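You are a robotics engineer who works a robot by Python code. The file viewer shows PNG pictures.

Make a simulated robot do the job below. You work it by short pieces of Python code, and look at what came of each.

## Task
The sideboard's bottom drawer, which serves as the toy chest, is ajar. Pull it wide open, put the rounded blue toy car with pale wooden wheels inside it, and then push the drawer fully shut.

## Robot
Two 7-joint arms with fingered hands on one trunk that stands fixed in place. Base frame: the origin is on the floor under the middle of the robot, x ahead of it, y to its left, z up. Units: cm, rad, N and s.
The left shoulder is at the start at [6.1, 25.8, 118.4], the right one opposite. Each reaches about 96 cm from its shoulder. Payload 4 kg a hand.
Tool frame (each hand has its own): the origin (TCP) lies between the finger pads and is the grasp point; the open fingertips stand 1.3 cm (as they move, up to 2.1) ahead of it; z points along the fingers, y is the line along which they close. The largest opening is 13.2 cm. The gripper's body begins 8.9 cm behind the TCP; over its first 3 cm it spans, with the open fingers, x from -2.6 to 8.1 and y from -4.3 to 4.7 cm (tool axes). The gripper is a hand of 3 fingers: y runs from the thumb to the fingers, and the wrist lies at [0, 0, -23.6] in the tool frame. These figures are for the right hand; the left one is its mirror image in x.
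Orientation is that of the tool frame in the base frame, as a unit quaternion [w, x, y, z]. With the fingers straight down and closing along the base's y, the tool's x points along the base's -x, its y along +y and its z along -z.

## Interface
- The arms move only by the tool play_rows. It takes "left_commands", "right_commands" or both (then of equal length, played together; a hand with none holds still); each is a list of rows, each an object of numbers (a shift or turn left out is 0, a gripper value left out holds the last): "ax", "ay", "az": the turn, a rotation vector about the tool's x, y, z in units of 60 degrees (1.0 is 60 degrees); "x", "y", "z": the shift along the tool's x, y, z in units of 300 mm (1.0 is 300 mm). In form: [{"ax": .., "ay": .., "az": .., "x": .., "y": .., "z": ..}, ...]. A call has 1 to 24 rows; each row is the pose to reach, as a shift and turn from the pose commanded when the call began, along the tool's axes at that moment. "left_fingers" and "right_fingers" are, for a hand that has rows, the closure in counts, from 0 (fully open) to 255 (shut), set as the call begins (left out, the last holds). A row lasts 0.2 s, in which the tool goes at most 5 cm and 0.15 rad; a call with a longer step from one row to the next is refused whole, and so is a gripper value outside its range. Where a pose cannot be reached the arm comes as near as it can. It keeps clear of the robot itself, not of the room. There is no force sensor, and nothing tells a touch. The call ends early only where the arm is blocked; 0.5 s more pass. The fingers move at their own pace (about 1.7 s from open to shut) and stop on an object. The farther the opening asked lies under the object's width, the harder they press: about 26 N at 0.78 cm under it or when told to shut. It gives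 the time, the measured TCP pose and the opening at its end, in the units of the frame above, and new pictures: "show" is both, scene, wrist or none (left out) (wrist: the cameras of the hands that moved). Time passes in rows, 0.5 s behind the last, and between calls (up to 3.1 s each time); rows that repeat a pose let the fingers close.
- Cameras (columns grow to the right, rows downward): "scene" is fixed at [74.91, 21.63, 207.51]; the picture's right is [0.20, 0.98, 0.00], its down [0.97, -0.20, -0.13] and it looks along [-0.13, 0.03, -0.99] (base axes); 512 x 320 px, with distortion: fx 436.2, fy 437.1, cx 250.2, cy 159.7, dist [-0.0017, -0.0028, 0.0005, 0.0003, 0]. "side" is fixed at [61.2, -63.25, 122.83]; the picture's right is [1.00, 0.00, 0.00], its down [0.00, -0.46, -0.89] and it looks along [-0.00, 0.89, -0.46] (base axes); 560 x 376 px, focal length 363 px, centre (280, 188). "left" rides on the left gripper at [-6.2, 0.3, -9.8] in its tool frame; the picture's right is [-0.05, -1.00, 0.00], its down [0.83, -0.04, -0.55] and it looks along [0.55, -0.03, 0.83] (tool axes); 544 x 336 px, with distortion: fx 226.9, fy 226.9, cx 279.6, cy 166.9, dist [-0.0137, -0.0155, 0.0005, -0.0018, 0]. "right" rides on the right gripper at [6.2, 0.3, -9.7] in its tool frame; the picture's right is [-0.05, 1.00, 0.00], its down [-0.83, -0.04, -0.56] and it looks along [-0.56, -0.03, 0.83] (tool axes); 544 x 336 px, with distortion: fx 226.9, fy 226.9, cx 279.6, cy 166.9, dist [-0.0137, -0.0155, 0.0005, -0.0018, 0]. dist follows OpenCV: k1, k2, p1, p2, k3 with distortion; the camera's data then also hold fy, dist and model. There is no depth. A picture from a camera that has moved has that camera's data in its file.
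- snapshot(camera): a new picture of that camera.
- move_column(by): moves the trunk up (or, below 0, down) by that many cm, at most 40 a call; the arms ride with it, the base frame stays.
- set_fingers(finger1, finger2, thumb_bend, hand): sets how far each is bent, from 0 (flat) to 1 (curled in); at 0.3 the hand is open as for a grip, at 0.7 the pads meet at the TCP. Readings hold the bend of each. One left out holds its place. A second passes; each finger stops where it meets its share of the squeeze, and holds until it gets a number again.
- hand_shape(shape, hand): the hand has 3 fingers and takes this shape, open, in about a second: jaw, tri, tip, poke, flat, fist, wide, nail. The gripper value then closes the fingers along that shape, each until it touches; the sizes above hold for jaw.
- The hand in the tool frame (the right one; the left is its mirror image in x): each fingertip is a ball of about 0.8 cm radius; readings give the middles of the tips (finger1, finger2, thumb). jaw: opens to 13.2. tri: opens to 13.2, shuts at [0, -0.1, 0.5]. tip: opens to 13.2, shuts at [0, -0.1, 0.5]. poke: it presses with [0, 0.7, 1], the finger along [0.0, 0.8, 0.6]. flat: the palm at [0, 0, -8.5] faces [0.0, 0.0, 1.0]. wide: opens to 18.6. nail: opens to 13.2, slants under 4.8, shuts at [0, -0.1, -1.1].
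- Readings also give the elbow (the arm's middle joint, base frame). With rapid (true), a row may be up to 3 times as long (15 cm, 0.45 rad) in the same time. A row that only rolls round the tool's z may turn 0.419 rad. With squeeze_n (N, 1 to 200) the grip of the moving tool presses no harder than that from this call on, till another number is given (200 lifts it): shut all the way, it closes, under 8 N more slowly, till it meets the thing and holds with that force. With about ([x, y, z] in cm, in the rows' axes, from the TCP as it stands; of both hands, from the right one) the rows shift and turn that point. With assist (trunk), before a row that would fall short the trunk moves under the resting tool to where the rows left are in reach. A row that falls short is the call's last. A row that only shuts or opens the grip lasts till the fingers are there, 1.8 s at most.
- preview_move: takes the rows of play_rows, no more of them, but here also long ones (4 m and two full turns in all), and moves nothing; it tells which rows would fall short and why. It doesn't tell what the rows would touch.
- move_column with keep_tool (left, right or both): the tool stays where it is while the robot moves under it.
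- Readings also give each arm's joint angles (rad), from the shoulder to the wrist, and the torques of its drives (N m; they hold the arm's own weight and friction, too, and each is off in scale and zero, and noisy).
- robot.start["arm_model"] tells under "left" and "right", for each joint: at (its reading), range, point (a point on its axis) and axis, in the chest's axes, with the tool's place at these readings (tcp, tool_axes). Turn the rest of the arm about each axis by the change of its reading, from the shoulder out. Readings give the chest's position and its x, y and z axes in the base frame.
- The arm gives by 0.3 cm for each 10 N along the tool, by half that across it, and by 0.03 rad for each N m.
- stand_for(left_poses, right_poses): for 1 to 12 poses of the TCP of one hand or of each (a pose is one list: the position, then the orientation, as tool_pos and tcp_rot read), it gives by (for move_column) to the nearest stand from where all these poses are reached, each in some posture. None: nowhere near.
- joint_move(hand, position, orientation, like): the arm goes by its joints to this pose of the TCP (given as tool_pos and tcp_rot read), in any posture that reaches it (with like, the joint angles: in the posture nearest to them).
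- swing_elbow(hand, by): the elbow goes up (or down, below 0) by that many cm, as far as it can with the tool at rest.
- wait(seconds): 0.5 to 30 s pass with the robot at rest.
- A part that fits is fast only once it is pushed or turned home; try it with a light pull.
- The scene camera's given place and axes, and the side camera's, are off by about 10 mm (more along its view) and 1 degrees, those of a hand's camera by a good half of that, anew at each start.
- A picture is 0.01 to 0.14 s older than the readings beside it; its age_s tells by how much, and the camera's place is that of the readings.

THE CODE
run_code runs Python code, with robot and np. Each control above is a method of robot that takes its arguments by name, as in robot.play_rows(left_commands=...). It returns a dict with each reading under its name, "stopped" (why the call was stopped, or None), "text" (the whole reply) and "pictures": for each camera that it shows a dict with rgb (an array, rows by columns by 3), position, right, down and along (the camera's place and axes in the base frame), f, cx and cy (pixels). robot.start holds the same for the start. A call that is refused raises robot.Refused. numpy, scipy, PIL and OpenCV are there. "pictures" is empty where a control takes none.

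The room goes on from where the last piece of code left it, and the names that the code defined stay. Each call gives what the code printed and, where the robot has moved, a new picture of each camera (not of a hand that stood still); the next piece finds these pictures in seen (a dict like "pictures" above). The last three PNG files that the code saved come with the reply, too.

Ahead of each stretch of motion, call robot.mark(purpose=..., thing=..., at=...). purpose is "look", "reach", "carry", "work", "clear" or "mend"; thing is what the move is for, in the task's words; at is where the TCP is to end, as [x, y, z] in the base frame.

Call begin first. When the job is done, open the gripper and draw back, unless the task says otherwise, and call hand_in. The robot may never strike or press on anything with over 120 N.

Request:
begin()

```text
The code runs in /workdir/runs/start0.
time_s: 0.0
left_tool_pos: [34.98, 42.41, 109.11]
left_tcp_rot: [0.0, -0.001, 1.0, -0.001]
left_opening: 13.19
left_shape: jaw
left_bend: [0.3, 0.3, 0.3]
left_fingertips: [[-1.23, 7.41, 0.5], [1.21, 7.38, 0.5], [-0.01, -7.45, 0.37]]
left_joint angles: [-0.578, 1.443, 1.197, 2.098, -1.415, 2.016, -1.115]
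left_joint torques: [7.01, 9.47, 7.33, -1.57, 0.76, -0.02, -0.02]
left_elbow: [5.99, 59.94, 116.59]
right_tool_pos: [56.59, -0.47, 110.89]
right_tcp_rot: [-0.001, 0.0, 1.0, -0.001]
right_opening: 13.19
right_shape: jaw
right_bend: [0.3, 0.3, 0.3]
right_fingertips: [[1.19, 7.41, 0.5], [-1.24, 7.38, 0.42], [-0.01, -7.48, 0.43]]
right_joint angles: [1.696, 0.257, -1.122, 1.627, 1.566, -2.012, -0.209]
right_joint torques: [18.34, -2.77, 8.79, 0.31, -0.92, -0.21, 0.33]
right_elbow: [39.65, -31.56, 118.81]
trunk travel left (down, up): [-21.8, 24.4]
chest position: [2.65, 0.23, 118.83]
chest axes: [[0.9877, 0.0001, -0.1561], [-0.0004, 1.0, -0.0019], [0.1561, 0.0019, 0.9877]]
at 0 s; pictures: scene, right, left, side
```

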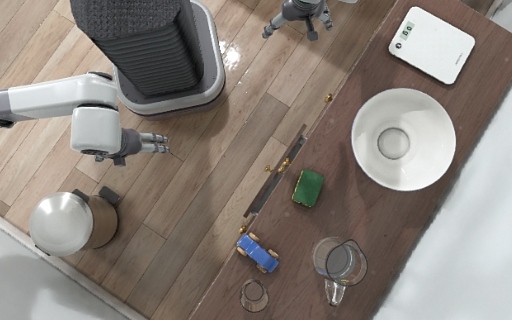

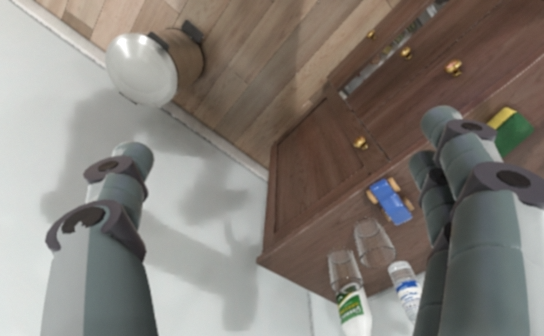

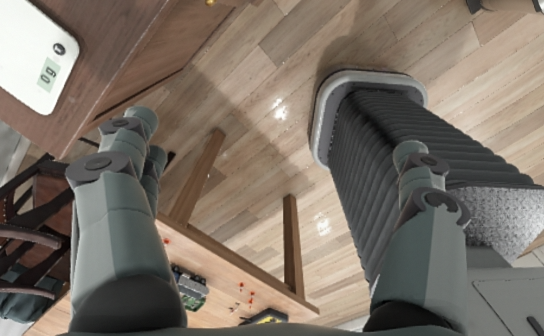

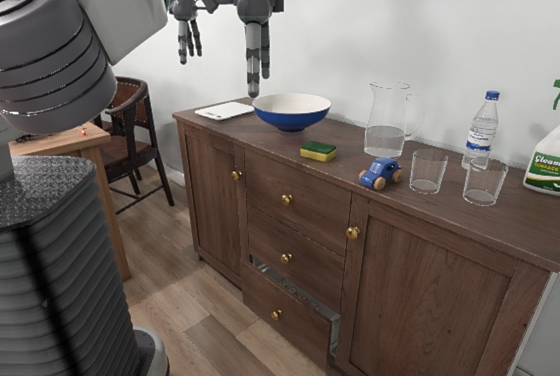

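```python
import numpy as np, cv2
from PIL import Image
S=robot.start
print(S.keys())
for k,v in S.items():
    if k not in('pictures','text'): print(k,v)
for k,p in S['pictures'].items():
    print(k,{a:b for a,b in p.items() if a!='rgb'})
def up(p,name,box=None,s=3):
    im=Image.fromarray(p['rgb'])
    if box: im=im.crop(box)
    im=im.resize((im.width*s,im.height*s),Image.BICUBIC); im.save(name)
up(S['pictures']['scene'],'a.png');up(S['pictures']['side'],'b.png');up(S['pictures']['right'],'c.png')
```

```text
dict_keys(['stopped', 'text', 'time_s', 'left_tool_pos', 'left_tcp_rot', 'left_opening', 'left_shape', 'left_bend', 'left_fingertips', 'left_joint angles', 'left_joint torques', 'left_elbow', 'right_tool_pos', 'right_tcp_rot', 'right_opening', 'right_shape', 'right_bend', 'right_fingertips', 'right_joint angles', 'right_joint torques', 'right_elbow', 'trunk travel left (down, up)', 'chest position', 'chest axes', 'pictures', 'arm_model'])
stopped None
time_s 0.0
left_tool_pos [34.98, 42.41, 109.11]
left_tcp_rot [0.0, -0.001, 1.0, -0.001]
left_opening 13.19
left_shape jaw
left_bend [0.3, 0.3, 0.3]
left_fingertips [[-1.23, 7.41, 0.5], [1.21, 7.38, 0.5], [-0.01, -7.45, 0.37]]
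left_joint angles [-0.578, 1.443, 1.197, 2.098, -1.415, 2.016, -1.115]
left_joint torques [7.01, 9.47, 7.33, -1.57, 0.76, -0.02, -0.02]
left_elbow [5.99, 59.94, 116.59]
right_tool_pos [56.59, -0.47, 110.89]
right_tcp_rot [-0.001, 0.0, 1.0, -0.001]
right_opening 13.19
right_shape jaw
right_bend [0.3, 0.3, 0.3]
right_fingertips [[1.19, 7.41, 0.5], [-1.24, 7.38, 0.42], [-0.01, -7.48, 0.43]]
right_joint angles [1.696, 0.257, -1.122, 1.627, 1.566, -2.012, -0.209]
right_joint torques [18.34, -2.77, 8.79, 0.31, -0.92, -0.21, 0.33]
right_elbow [39.65, -31.56, 118.81]
trunk travel left (down, up) [-21.8, 24.4]
chest position [2.65, 0.23, 118.83]
chest axes [[0.9877, 0.0001, -0.1561], [-0.0004, 1.0, -0.0019], [0.1561, 0.0019, 0.9877]]
arm_model {'left': {'at': [-0.57753, 1.44391, 1.19764, 2.09841, -1.41529, 2.01551, -1.11457], 'range': [[-1.15192, 2.96706], [-0.40143, 2.56563], [-2.56563, 2.56563], [0.03491, 2.51327], [-2.86234, 2.86234], [-2.00713, 2.00713], [-3.00197, 3.00197]], 'point': [[3.56, 18.24, 0.08], [3.56, 25.6, 0.09], [2.85, 35.71, -0.97], [3.76, 59.66, -1.64], [13.58, 57.8, 5.57], [29.31, 41.86, 19.07], [30.18, 41.88, 13.64]], 'axis': [[0.0003, -1.0, -0.0018], [0.8398, 0.0012, -0.543], [0.069, -0.9921, 0.1044], [0.5856, -0.0445, -0.8093], [-0.7325, 0.3985, -0.5519], [0.4335, 0.8982, 0.0731], [-0.1586, -0.0038, 0.9873]], 'slides': [False, False, False, False, False, False, False], 'tcp': [33.06, 41.95, -4.26], 'tool_axes': [[-0.9873, -0.0011, -0.1586], [-0.0017, 1.0, 0.0035], [0.1586, 0.0038, -0.9873]]}, 'right': {'at': [1.69716, 0.25569, -1.12225, 1.62595, 1.56539, -2.01219, -0.20874], 'range': [[-1.15192, 2.96706], [-0.40143, 2.56563], [-2.56563, 2.56563], [0.03491, 2.51327], [-2.86234, 2.86234], [-2.00713, 2.00713], [-3.00197, 3.00197]], 'point': [[3.57, -18.68, 0.01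], [3.57, -26.04, -0.01], [13.35, -28.62, 1.27], [36.69, -31.88, 5.69], [41.13, -22.0, 11.56], [50.37, -0.97, 24.06], [51.24, -0.96, 18.63]], 'axis': [[0.0003, -1.0, -0.0018], [0.1295, 0.0019, -0.9916], [0.9594, -0.2529, 0.1248], [-0.2254, -0.4212, 0.8785], [0.1165, 0.8836, 0.4535], [0.9661, -0.2068, 0.1548], [0.1587, 0.0024, -0.9873]], 'slides': [False, False, False, False, False, False, False], 'tcp': [54.12, -0.91, 0.72], 'tool_axes': [[-0.9873, -0.0004, -0.1587], [-0.0008, 1.0, 0.0023], [0.1587, 0.0024, -0.9873]]}}
scene {'position': array([ 74.91,  21.63, 207.51]), 'right': array([0.2021, 0.9794, 0.    ]), 'down': array([ 0.9705, -0.2003, -0.134 ]), 'along': array([-0.1312,  0.0271, -0.991 ]), 'f': 436.2, 'cx': 250.2, 'cy': 159.7, 'fy': 437.1, 'dist': array([-0.0017, -0.0028,  0.0005,  0.0003,  0.    ]), 'model': 'radial', 'age_s': 0.045}
right {'position': array([ 5.036e+01, -4.000e-02,  1.205e+02]), 'right': array([ 0.0517,  0.9987, -0.0025]), 'down': array([ 0.8315, -0.0417,  0.5539]), 'along': array([ 0.553 , -0.0307, -0.8325]), 'f': 226.9, 'cx': 279.6, 'cy': 166.9, 'fy': 226.9, 'dist': array([-0.0137, -0.0155,  0.0005, -0.0018,  0.    ]), 'model': 'radial', 'age_s': 0.024}
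left {'position': array([ 41.12,  42.64, 118.77]), 'right': array([ 5.430e-02, -9.986e-01, -6.000e-04]), 'down': array([-0.8302, -0.0454,  0.5556]), 'along': array([-0.5549, -0.0297, -0.8314]), 'f': 226.9, 'cx': 279.6, 'cy': 166.9, 'fy': 226.9, 'dist': array([-0.0137, -0.0155,  0.0005, -0.0018,  0.    ]), 'model': 'radial', 'age_s': 0.05}
side {'position': array([ 61.2 , -63.25, 122.83]), 'right': array([1.    , 0.0042, 0.    ]), 'down': array([ 0.0019, -0.4617, -0.887 ]), 'along': array([-0.0037,  0.887 , -0.4617]), 'f': 363.0, 'cx': 280.0, 'cy': 188.0, 'age_s': 0.041}
at 0 s; pictures: a.png, b.png, c.png
```

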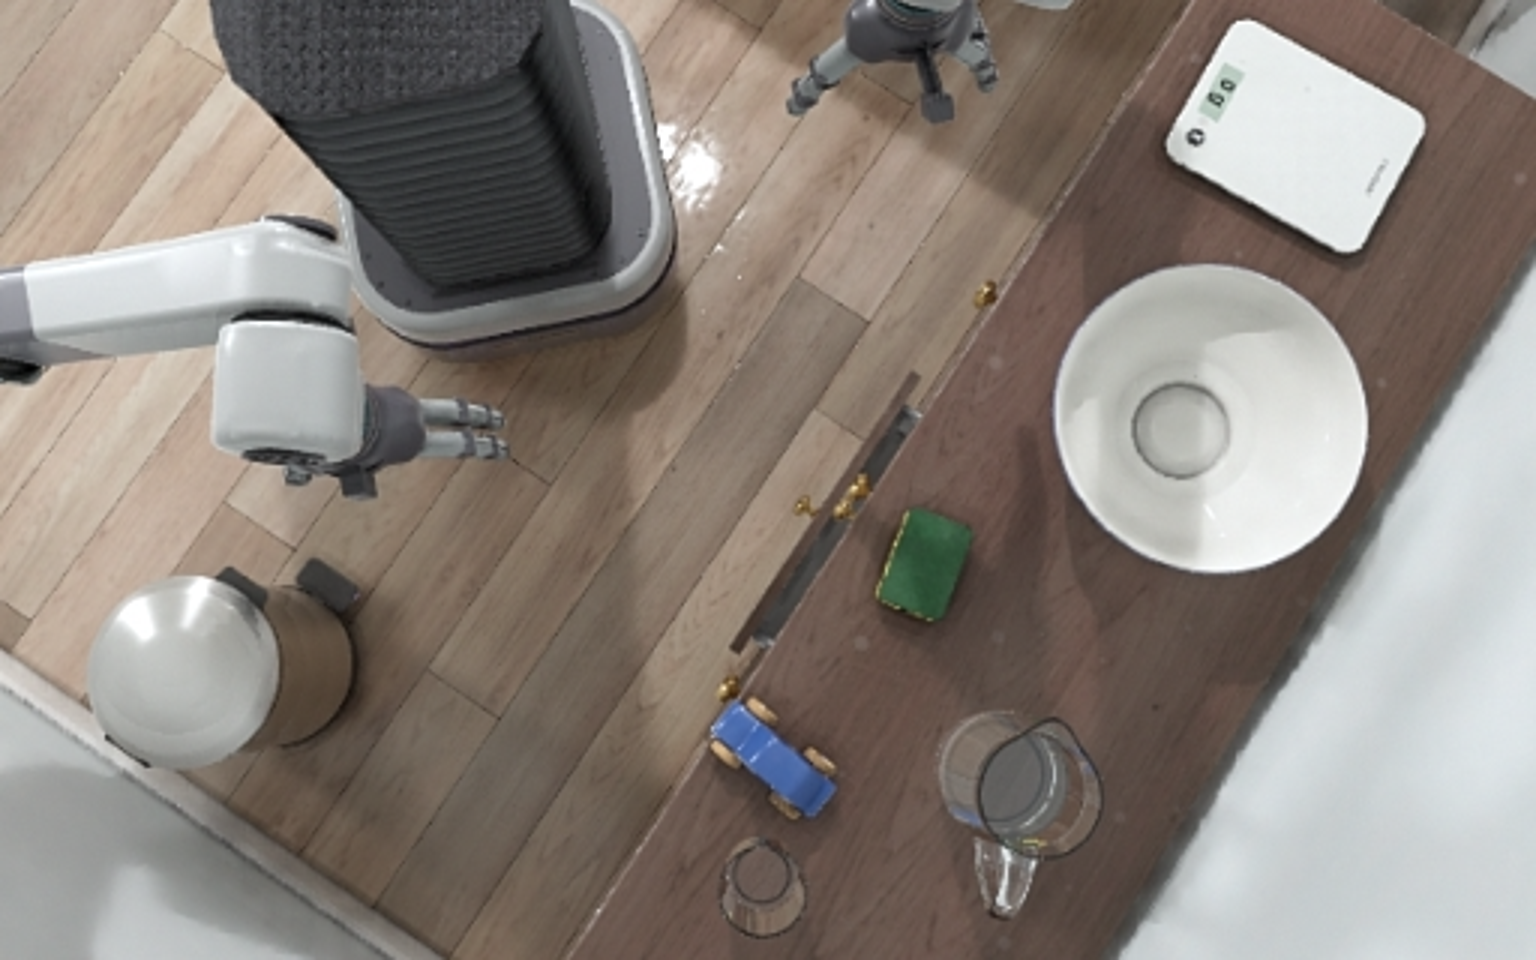

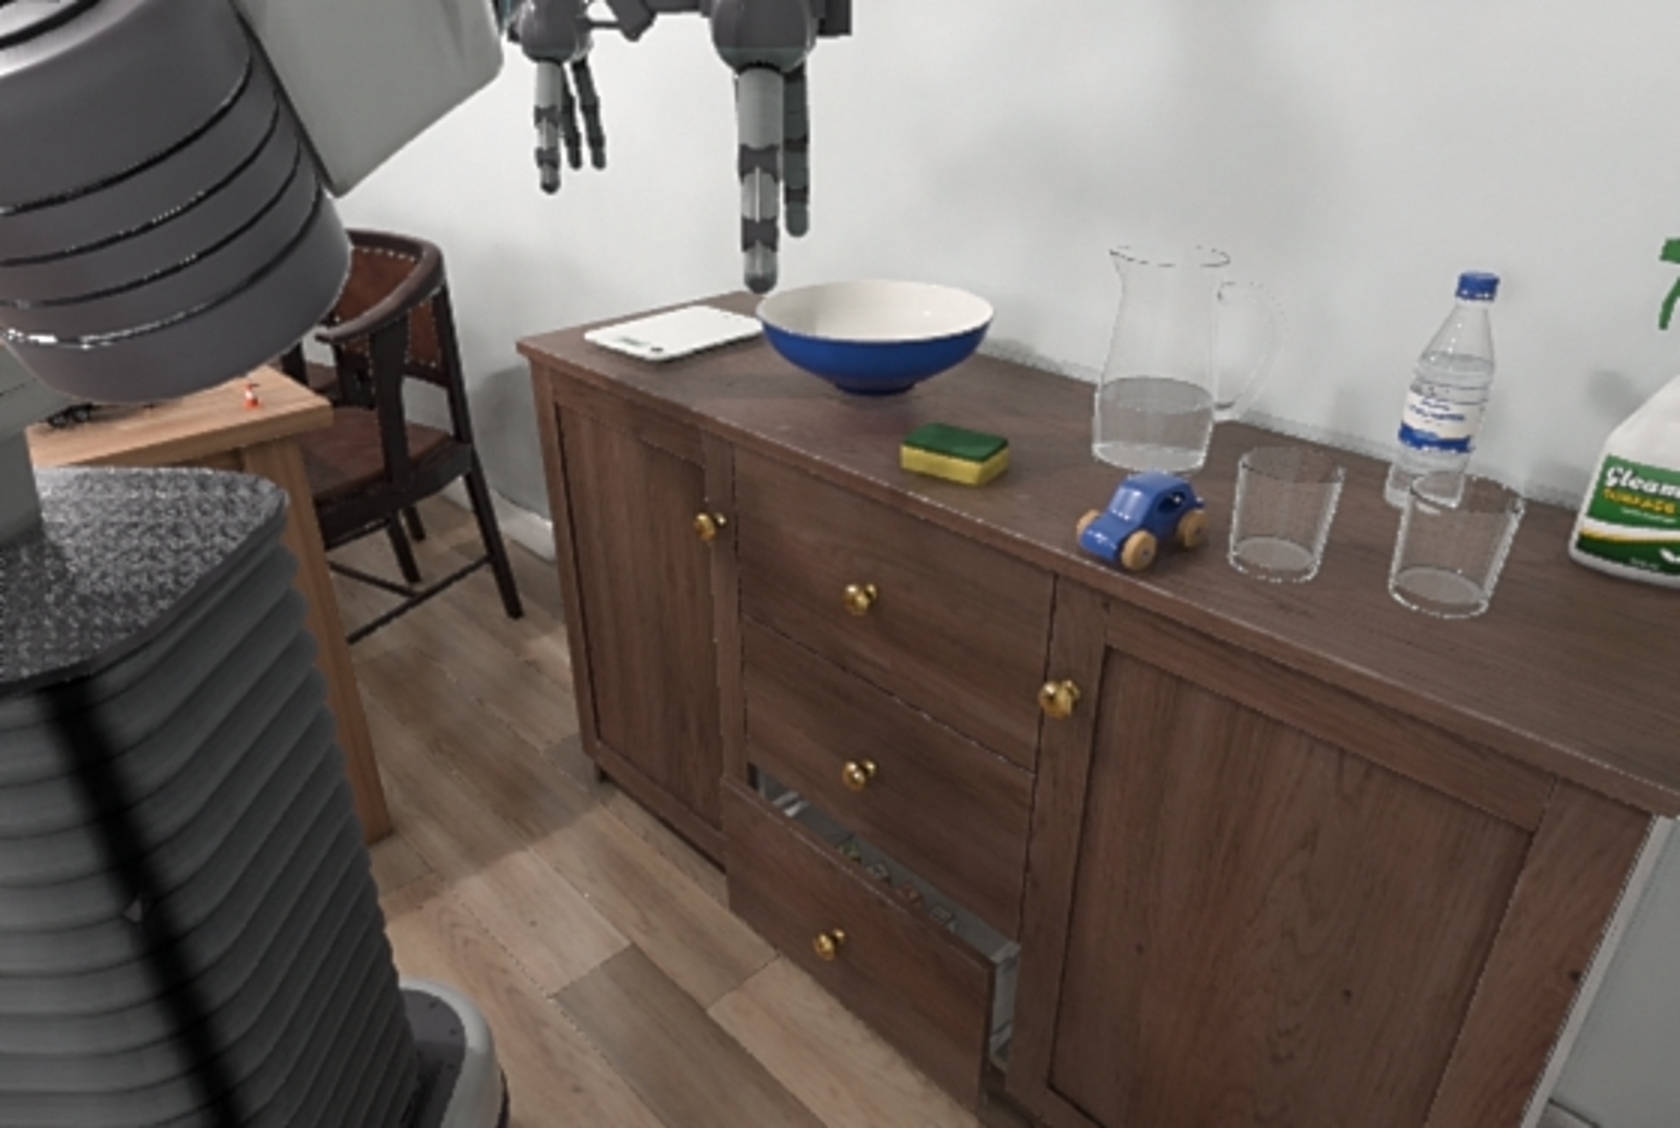

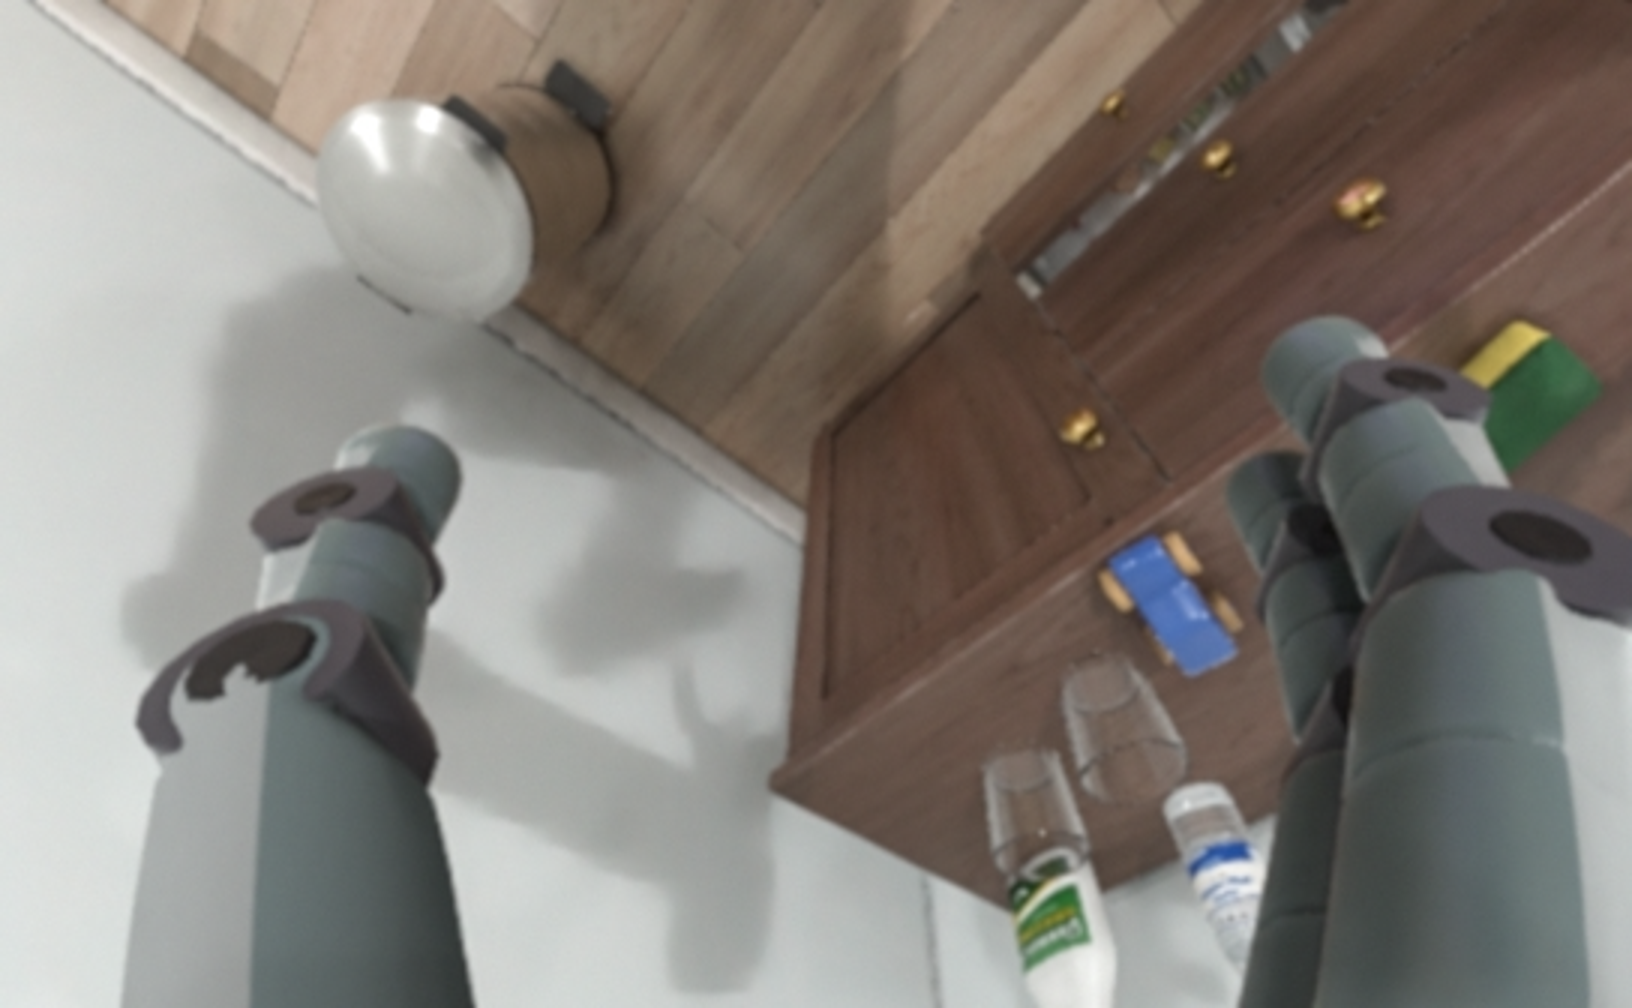

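```python
from scipy.spatial.transform import Rotation as Rot
np.set_printoptions(precision=3,suppress=True,linewidth=160)
def KD(p): return np.array([[p['f'],0,p['cx']],[0,p.get('fy',p['f']),p['cy']],[0,0,1.]]), np.array(p.get('dist',np.zeros(5)),float)
def ray(p,uv):
    K,D=KD(p)
    n=cv2.undistortPoints(np.array([[uv]],float),K,D)[0,0]
    d=n[0]*np.array(p['right'])+n[1]*np.array(p['down'])+np.array(p['along'])
    return np.array(p['position'],float),d/np.linalg.norm(d)
def proj(p,X):
    X=np.atleast_2d(np.array(X,float))-p['position']
    c=np.c_[X@p['right'],X@p['down'],X@p['along']]
    K,D=KD(p)
    return cv2.projectPoints(c,np.zeros(3),np.zeros(3),K,D)[0][:,0]
def tri(obs):
    A=np.zeros((3,3));b=np.zeros(3);rs=[]
    for p,uv in obs:
        o,d=ray(p,uv);M=np.eye(3)-np.outer(d,d);A+=M;b+=M@o;rs.append((o,M))
    X=np.linalg.solve(A,b)
    return X,np.array([np.linalg.norm(M@(X-o)) for o,M in rs])
def onz(p,uv,z):
    o,d=ray(p,uv);return o+d*(z-o[2])/d[2]
P0=S['pictures'];sc,sd,rt,lf=P0['scene'],P0['side'],P0['right'],P0['left']
def u3(x,y): return ((x+.5)/3-.5,(y+.5)/3-.5)
pts={'knob_bot':[(sc,u3(802,506)),(sd,u3(825,944)),(rt,u3(1112,103))],
'knob_mid':[(sc,u3(843,508)),(sd,u3(856,774)),(rt,u3(1217,157))],
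'knob_top':[(sc,u3(859,487)),(sd,u3(857,598)),(rt,u3(1358,201))],
'knob_R':[(sc,u3(727,688)),(sd,u3(1056,698)),(rt,u3(1079,428))],
'knob_L':[(sc,u3(985,293)),(sd,u3(707,526))],
'front_TR':[(sc,u3(735,649)),(sd,u3(993,962)),(rt,u3(990,245))],
'front_TL':[(sc,u3(915,373)),(sd,u3(724,775))],
'car':[(sc,u3(778,763)),(sd,u3(1155,485)),(rt,u3(1180,615))],
'sponge':[(sc,u3(928,565)),(sd,u3(955,440))],
'glass1':[(sc,u3(761,873)),(sd,u3(1274,558)),(rt,u3(1102,682))],
'glass1top':[(sc,u3(763,893)),(sd,u3(1291,464)),(rt,u3(1132,768))],
'bowl':[(sc,u3(1211,418)),(sd,u3(874,311))],
'pitcher':[(sc,u3(1040,788)),(sd,u3(1170,256))],
}
for k,o in pts.items(): print(k,*tri(o))
# fingertips
print(proj(sc,[[56.59-1.2,7.4-.47,110.4],[56.59+1.2,7.4-.47,110.4],[34.98,42.41-7.45,108.7],[34.98+1.2,42.41+7.4,108.6]])*3+1)
print(proj(sd,[[56.59-1.2,7.4-.47,110.4],[56.59+1.2,7.4-.47,110.4],[56.59,-7.95,110.45],[34.98,42.41-7.45,108.7],[34.98+1.2,42.41+7.4,108.6]])*3+1)
up(sd,'a.png',(220,220,380,376),7);up(sc,'b.png',(210,100,380,320),5);up(lf,'c.png')
```

```text
knob_bot [57.142 33.333 21.199] [1.795 1.801 0.735]
knob_mid [60.798 36.852 44.372] [1.73  1.809 0.721]
knob_top [60.931 36.844 67.445] [1.492 1.628 0.586]
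knob_R [78.864 18.637 67.245] [1.359 1.429 0.721]
knob_L [42.905 54.906 66.947] [1.741 1.741]
front_TR [73.97  18.823 32.123] [1.052 2.995 2.69 ]
front_TL [43.592 51.169 32.396] [1.75 1.75]
car [85.691 22.075 85.527] [0.947 1.914 1.064]
sponge [71.007 39.576 83.612] [1.206 1.206]
glass1 [95.788 18.727 81.245] [1.187 1.488 0.931]
glass1top [95.904 18.674 89.562] [0.901 1.189 0.674]
bowl [63.414 67.038 89.635] [1.222 1.222]
pitcher [ 90.694  41.719 101.17 ] [1.139 1.139]
[[ 507.733  440.326]
 [ 513.411  471.329]
 [ 814.627  123.313]
 [1000.654  101.863]]
[[752.688 222.533]
 [791.111 222.561]
 [753.979 275.581]
 [541.166 183.229]
 [591.066 161.51 ]]
at 0 s; pictures: a.png, b.png, c.png
```

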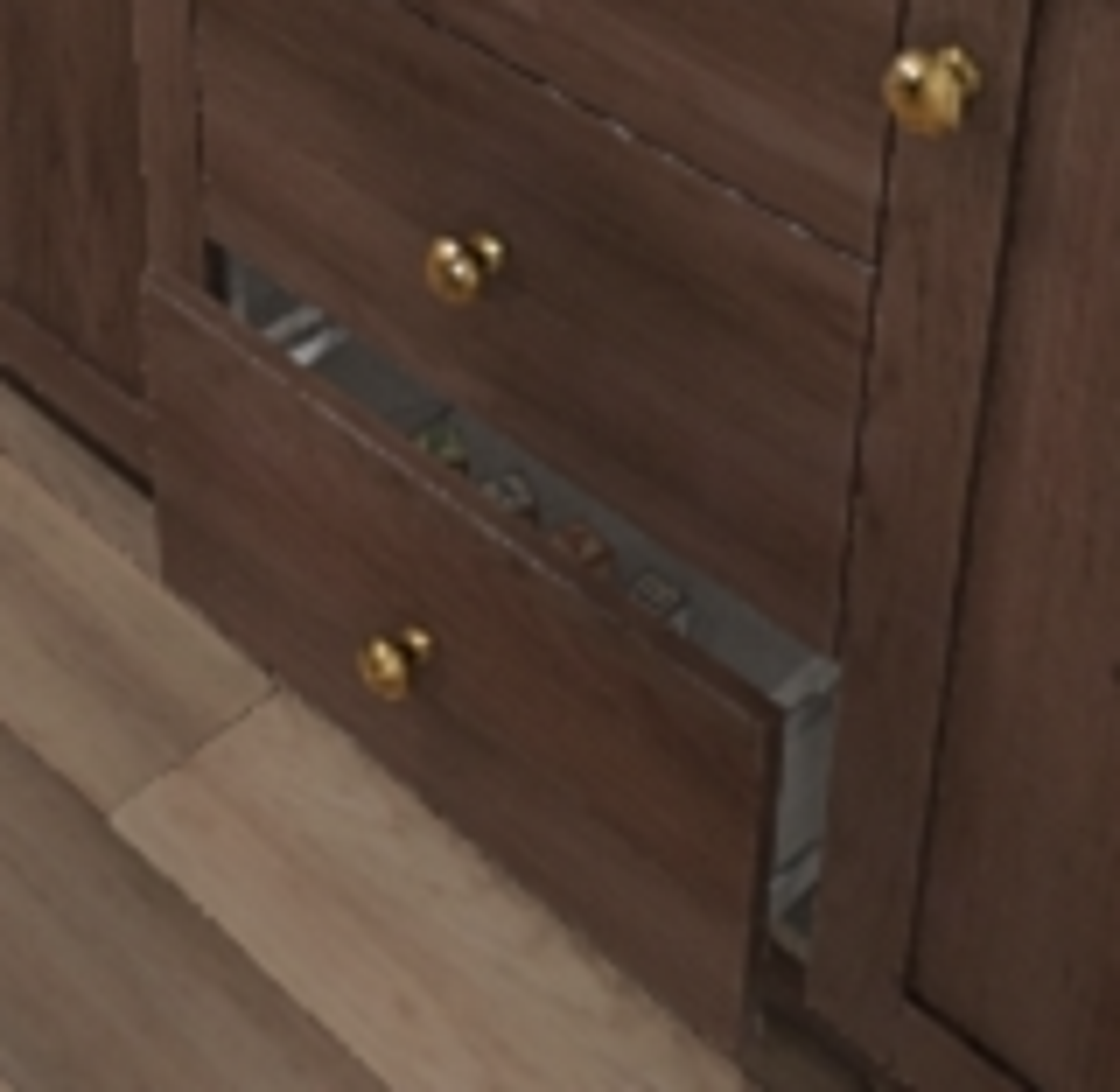

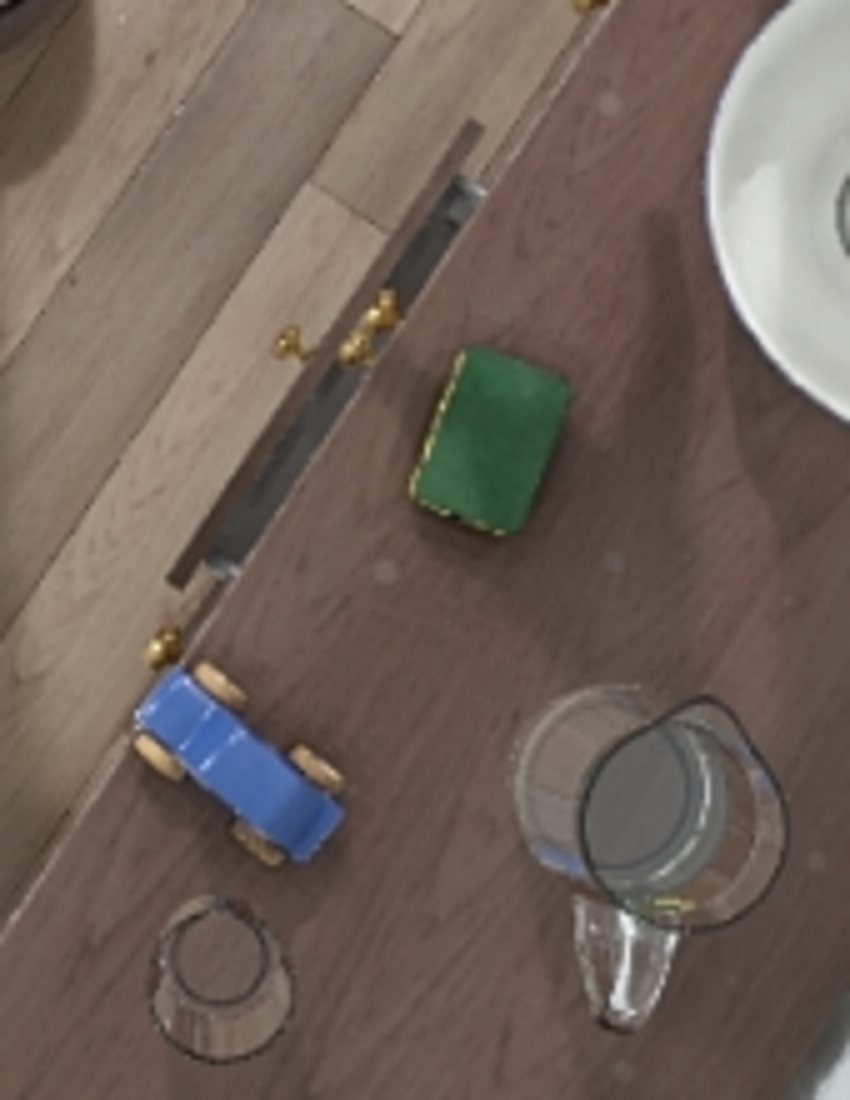

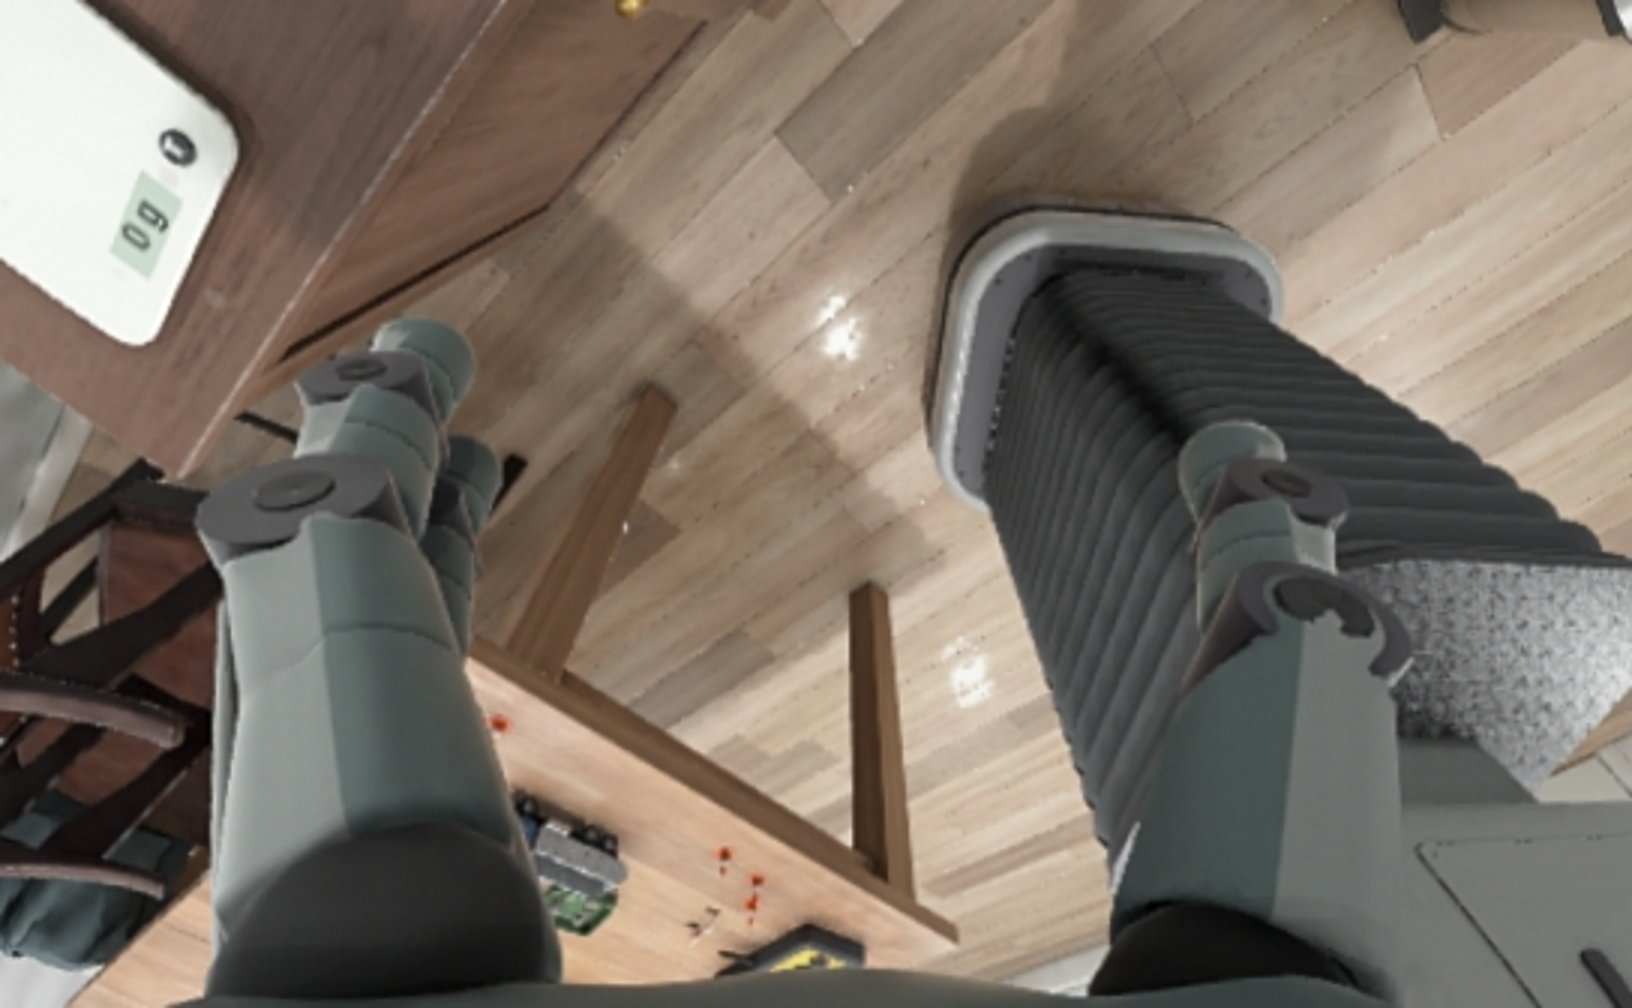

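```python
from scipy.optimize import least_squares
def R_of(q): q=np.array(q,float); return Rot.from_quat([q[1],q[2],q[3],q[0]]).as_matrix()
def q_of(R):
    q=Rot.from_matrix(R).as_quat(); q=np.array([q[3],*q[:3]]); return q if q[0]>=0 else -q
def tips(r,h): return np.array(r[h+'_tool_pos'])+np.array(r[h+'_fingertips'])@R_of(r[h+'_tcp_rot']).T
print(tips(S,'right'),tips(S,'left'))
def avg(cam,n=4):
    ps=[robot.snapshot(camera=cam)['pictures'][cam] for i in range(n)]
    p=dict(ps[0]); p['rgb']=np.mean([q['rgb'] for q in ps],0).round().astype(np.uint8); return p
sc=avg('scene');sd=avg('side');rt=avg('right');lf=avg('left')
def zoom(p,name,box,s,grid=10):
    from PIL import ImageDraw
    im=Image.fromarray(p['rgb']).crop(box); im=im.resize((im.width*s,im.height*s),Image.BICUBIC)
    d=ImageDraw.Draw(im)
    for x in range((box[0]//grid+1)*grid,box[2],grid):
        X=(x-box[0]+.5)*s; d.line([(X,0),(X,8)],fill='red'); d.text((X+2,8),str(x),fill='red')
    for y in range((box[1]//grid+1)*grid,box[3],grid):
        Y=(y-box[1]+.5)*s; d.line([(0,Y),(8,Y)],fill='red'); d.text((10,Y-5),str(y),fill='red')
    im.save(name)
zoom(sc,'a.png',(130,0,350,170),6);zoom(sd,'b.png',(150,20,350,150),7);zoom(sd,'c.png',(340,130,460,210),11)
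```

```text
[[ 55.399   6.939 110.378]
 [ 57.829   6.909 110.453]
 [ 56.599  -7.951 110.475]] [[ 36.195  49.821 108.595]
 [ 33.755  49.787 108.595]
 [ 35.005  34.959 108.755]]
at 0 s; pictures: a.png, b.png, c.png
```

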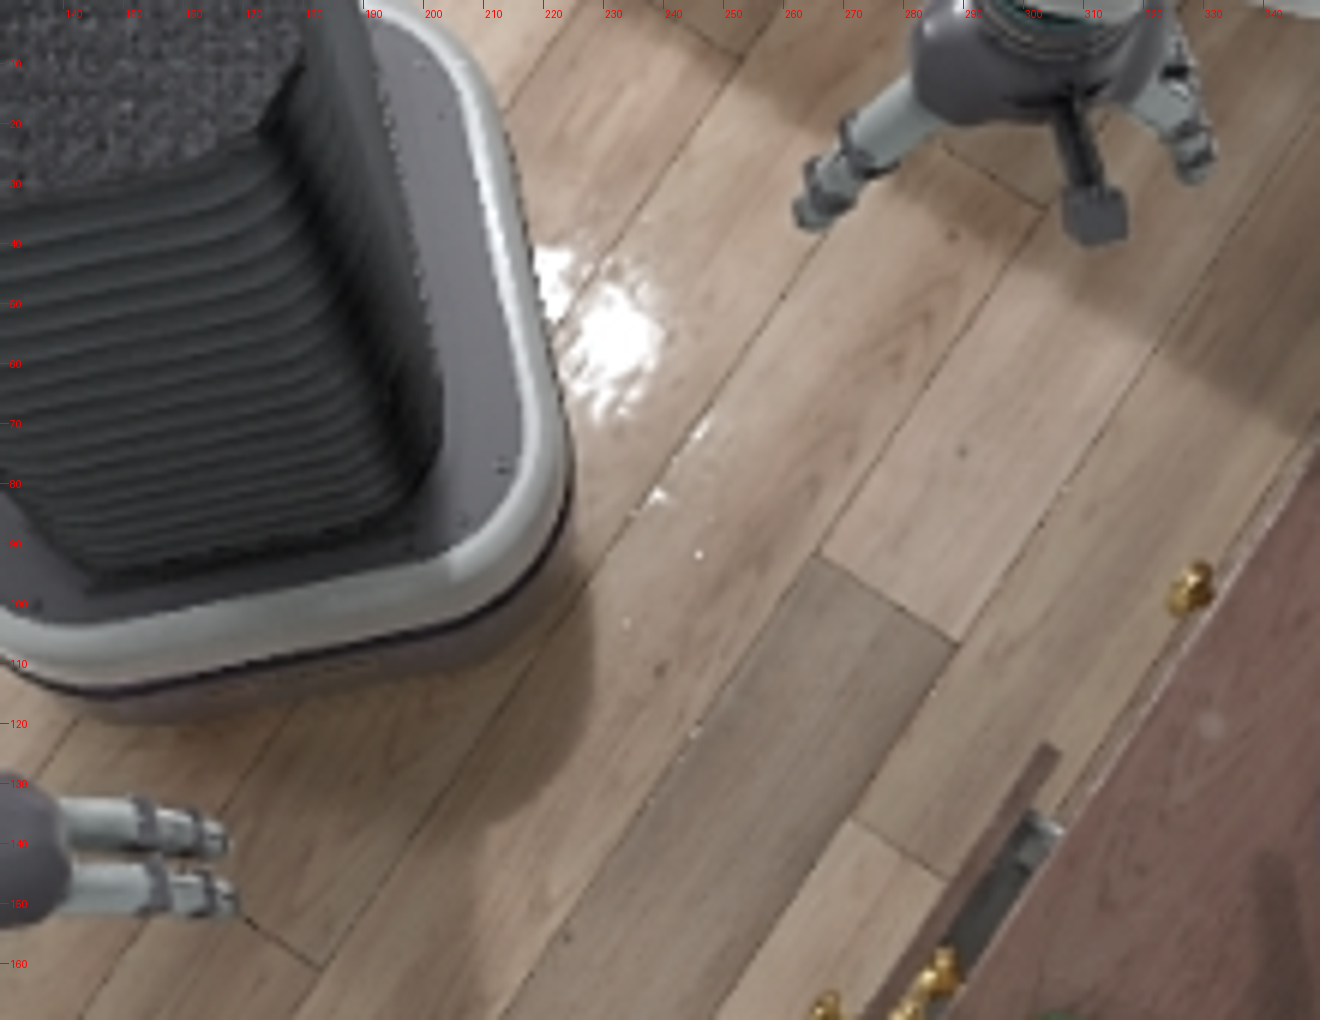

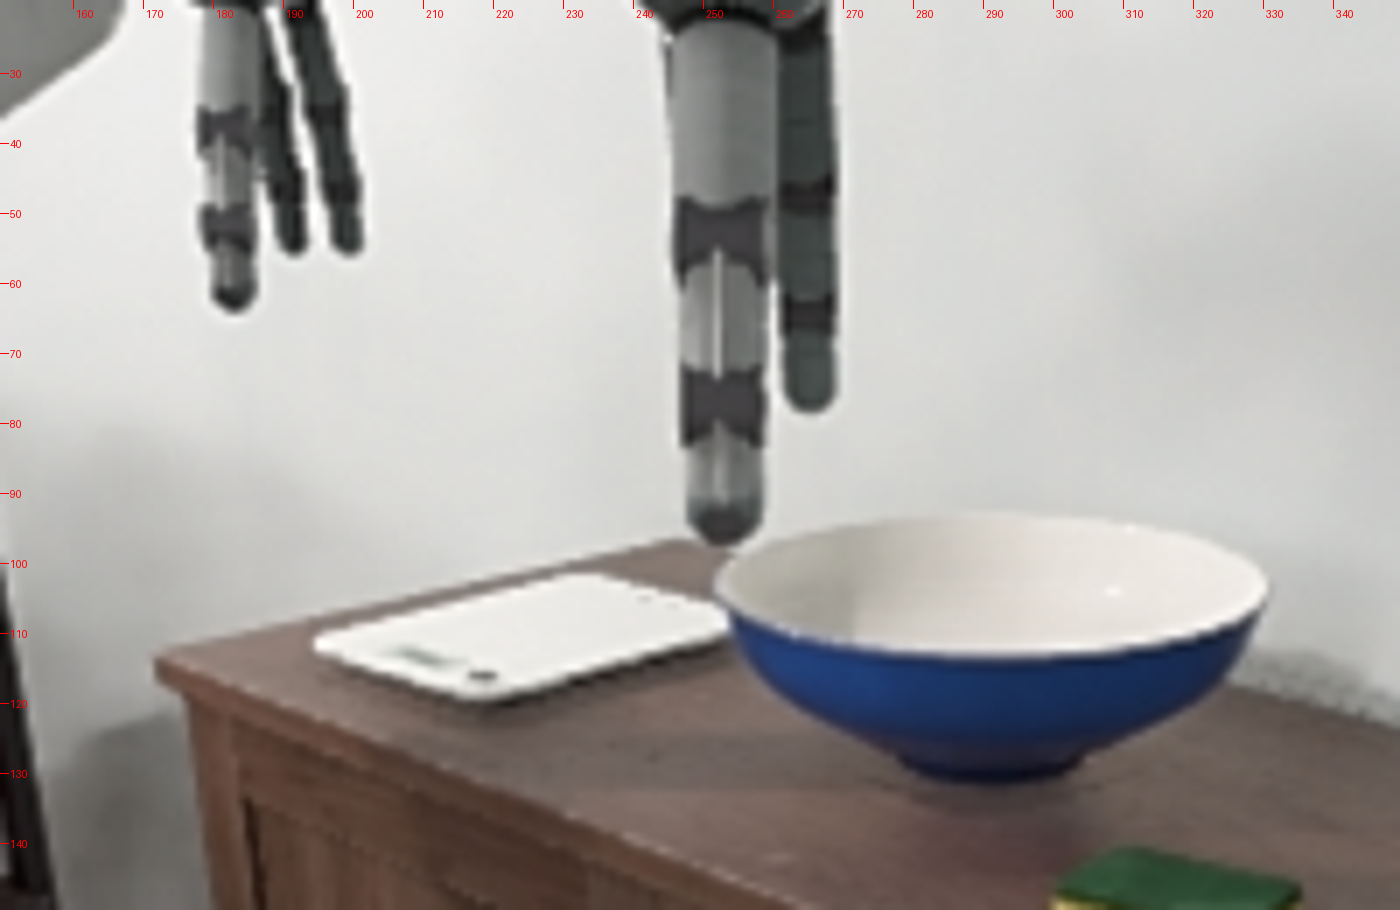

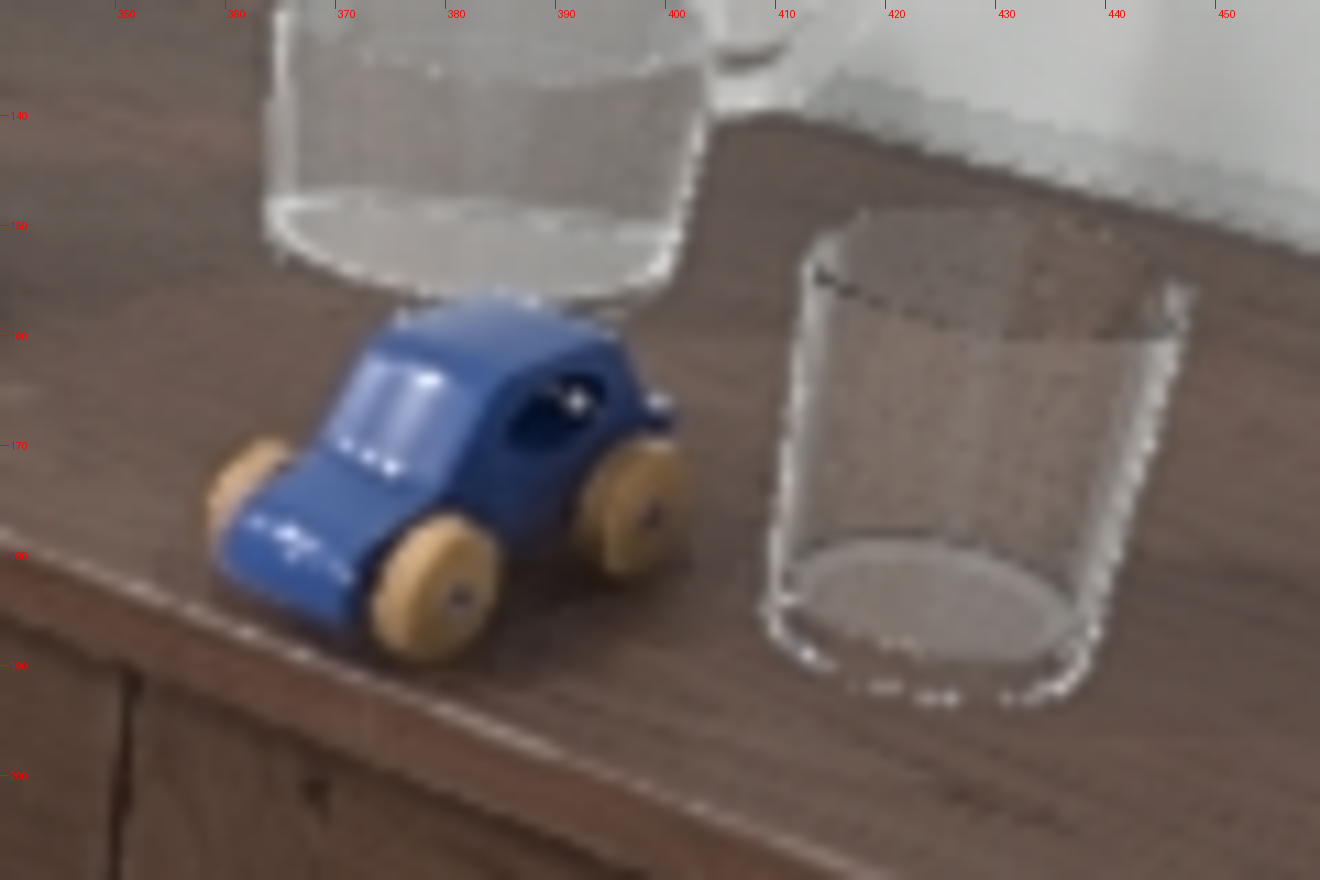

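```python
def corr(p,c):
    # c: shift(3) and rotvec(3) in camera's axes
    A=np.c_[p['right'],p['down'],p['along']].astype(float)
    U,_,Vt=np.linalg.svd(A);A=U@Vt
    B=A@Rot.from_rotvec(c[3:]).as_matrix()
    q=dict(p);q['position']=np.array(p['position'])+A@c[:3];q['right'],q['down'],q['along']=B.T
    return q
CAMS=['scene','side','right','left']
def zc(x,y,box,s): return (box[0]+(x+.5)/s-.5,box[1]+(y+.5)/s-.5)
tr,tl=tips(S,'right'),tips(S,'left')
bA=(130,0);bB=(150,20)
known=[('scene',sc,zc(210,838,bA,6),tr[0],1),('scene',sc,zc(219,897,bA,6),tr[1],1),('scene',sc,zc(812,212,bA,6),tl[2],1),('scene',sc,zc(1193,165,bA,6),tl[0],1),
('side',sd,zc(725,510,bB,7),tr[2],1),('side',sd,zc(810,387,bB,7),tr[1],.7),('side',sd,zc(234,291,bB,7),tl[2],.7),('side',sd,zc(293,239,bB,7),tl[1],.7),('side',sd,zc(347,239,bB,7),tl[0],.7),
('right',rt,u3(398,486),tr[2],3),('right',rt,u3(1327,380),tr[0],3),('right',rt,u3(1279,500),tr[1],3),
('left',lf,u3(1233,475),tl[2],3),('left',lf,u3(419,368),tl[0],3),('left',lf,u3(463,476),tl[1],3)]
F={
'knob_bot':[('scene',sc,zc(287,343,(210,100),5)),('side',sd,zc(386,666,(220,220),7)),('right',rt,u3(1112,103))],
'knob_mid':[('scene',sc,zc(354,349,(210,100),5)),('side',sd,zc(456,268,(220,220),7)),('right',rt,u3(1217,157))],
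'knob_top':[('scene',sc,zc(378,313,(210,100),5)),('side',sd,u3(857,598)),('right',rt,u3(1358,201))],
'knob_R':[('scene',sc,zc(162,650,(210,100),5)),('side',sd,zc(925,92,(220,220),7)),('right',rt,u3(1079,428))],
'knob_L':[('scene',sc,zc(1186,596,bA,6)),('side',sd,u3(707,526)),('left',lf,u3(630,2))],
'front_TL':[('scene',sc,zc(1046,742,bA,6)),('side',sd,zc(145,276,(220,220),7))],
'front_TR':[('scene',sc,zc(166,579,(210,100),5)),('side',sd,zc(762,716,(220,220),7))],
'button':[('scene',sc,u3(1195,137)),('side',sd,zc(482,677,bB,7)),('left',lf,u3(176,147))],
'cornerL':[('side',sd,zc(155,657,bB,7)),('left',lf,u3(180,475))],
'cornerR':[('right',rt,u3(771,787))],
'fl1':[('scene',sc,zc(820,553,bA,6)),('side',sd,u3(549,998)),('left',lf,u3(778,137))],
'fl2':[('scene',sc,zc(959,644,bA,6)),('side',sd,u3(631,944)),('left',lf,u3(832,200))],
'fl3':[('scene',sc,zc(851,817,bA,6)),('side',sd,u3(708,1011)),('right',rt,u3(1150,-10))][:2],
'glass1':[('scene',sc,u3(761,873)),('side',sd,u3(1274,558)),('right',rt,u3(1102,682))],
}
F['fl1'][2]=('left',lf,u3(832,200));F['fl2'][2]=('left',lf,u3(778,137))
del F['cornerR']
def bundle(F,known,extra=None,verbose=True):
    names=list(F);X0=[tri([(p,uv) for _,p,uv in F[n]])[0] for n in names]
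    def unpack(x): return {c:x[6*i:6*i+6] for i,c in enumerate(CAMS)},{n:x[24+3*i:27+3*i] for i,n in enumerate(names)}
    def res(x):
        C,X=unpack(x);r=[]
        for c in CAMS:
            k=1 if c in('scene','side') else .55
            r+=list(C[c][:3]/(np.array([.7,.7,1.2])*k))+list(C[c][3:]/(.012*k))
        for c,p,uv,Xk,s in known: r+=list((proj(corr(p,C[c]),Xk)[0]-uv)/s)
        for n in names:
            for c,p,uv in F[n]: r+=list((proj(corr(p,C[c]),X[n])[0]-uv)/.7)
            if n.startswith('fl'): r.append(X[n][2]/.1)
        if extra: r+=list(extra(X))
        return np.array(r)
    s=least_squares(res,np.r_[np.zeros(24),np.ravel(X0)],loss='soft_l1')
    C,X=unpack(s.x)
    if verbose:
        for c in CAMS: print(c,C[c])
        for n in names: print(n,X[n],[np.round(proj(corr(p,C[c]),X[n])[0]-uv,1).tolist() for c,p,uv in F[n]])
        print([np.round(proj(corr(p,C[c]),Xk)[0]-uv,1).tolist() for c,p,uv,Xk,_ in known])
    return C,X
def extra(X):
    return np.r_[(X['knob_mid']-X['knob_top'])[:2]/.1,(X['knob_R']-X['knob_L'])[2]/.1,(X['front_TL']-X['front_TR'])[2]/.2,((X['knob_R']+X['knob_L'])/2-X['knob_top'])[:2]/.2]
C,X=bundle(F,known,extra)
```

```text
scene [ 0.75   0.286 -0.535 -0.013  0.005 -0.003]
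side [-0.006 -0.117 -0.099 -0.    -0.006 -0.001]
right [-0.189  0.216  0.684 -0.003 -0.001  0.   ]
left [-0.102  0.424 -0.905 -0.003  0.002 -0.006]
knob_bot [58.139 34.312 19.204] [[-0.0, 0.0], [0.1, -0.0], [0.0, -0.1]]
knob_mid [61.752 37.724 42.989] [[0.0, -0.0], [0.1, -0.2], [-0.3, -0.0]]
knob_top [61.756 37.716 66.389] [[0.5, 0.1], [-0.2, 0.1], [0.1, -0.1]]
knob_R [80.105 19.399 66.09 ] [[-0.1, -0.3], [0.6, 0.3], [0.1, -0.1]]
knob_L [43.254 56.255 66.075] [[1.0, -1.6], [-1.1, -0.1], [0.8, -1.2]]
front_TL [44.021 52.248 30.942] [[-0.2, 0.1], [-0.1, -0.4]]
front_TR [75.824 20.266 30.993] [[0.3, -0.3], [0.2, 0.3]]
button [35.618 76.514 81.98 ] [[-0.1, 0.8], [0.3, 0.0], [-0.1, 0.4]]
cornerL [13.784 87.939 79.79 ] [[0.5, 0.1], [0.0, 0.2]]
fl1 [19.607 42.794 -0.013] [[-0.1, 0.2], [0.5, -0.4], [0.3, 1.3]]
fl2 [29.058 52.218  0.007] [[-0.4, -0.2], [-0.1, 0.2], [-0.7, -0.4]]
fl3 [41.61  40.73  -0.008] [[-0.2, 0.5], [-0.3, -0.3]]
glass1 [97.103 19.558 80.549] [[0.2, -0.1], [-0.4, 0.3], [-0.2, 0.6]]
[[-0.8, 0.1], [-0.6, 0.7], [1.3, -0.7], [-0.3, 0.3], [0.1, -0.2], [0.5, -0.5], [-0.4, -0.0], [-0.6, 0.4], [-0.0, 0.3], [1.3, -0.2], [-0.9, -1.8], [-0.3, 2.7], [-1.4, -0.9], [0.6, -0.9], [-1.9, 2.2]]
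at 0 s; pictures: none, as the robot has not moved
```

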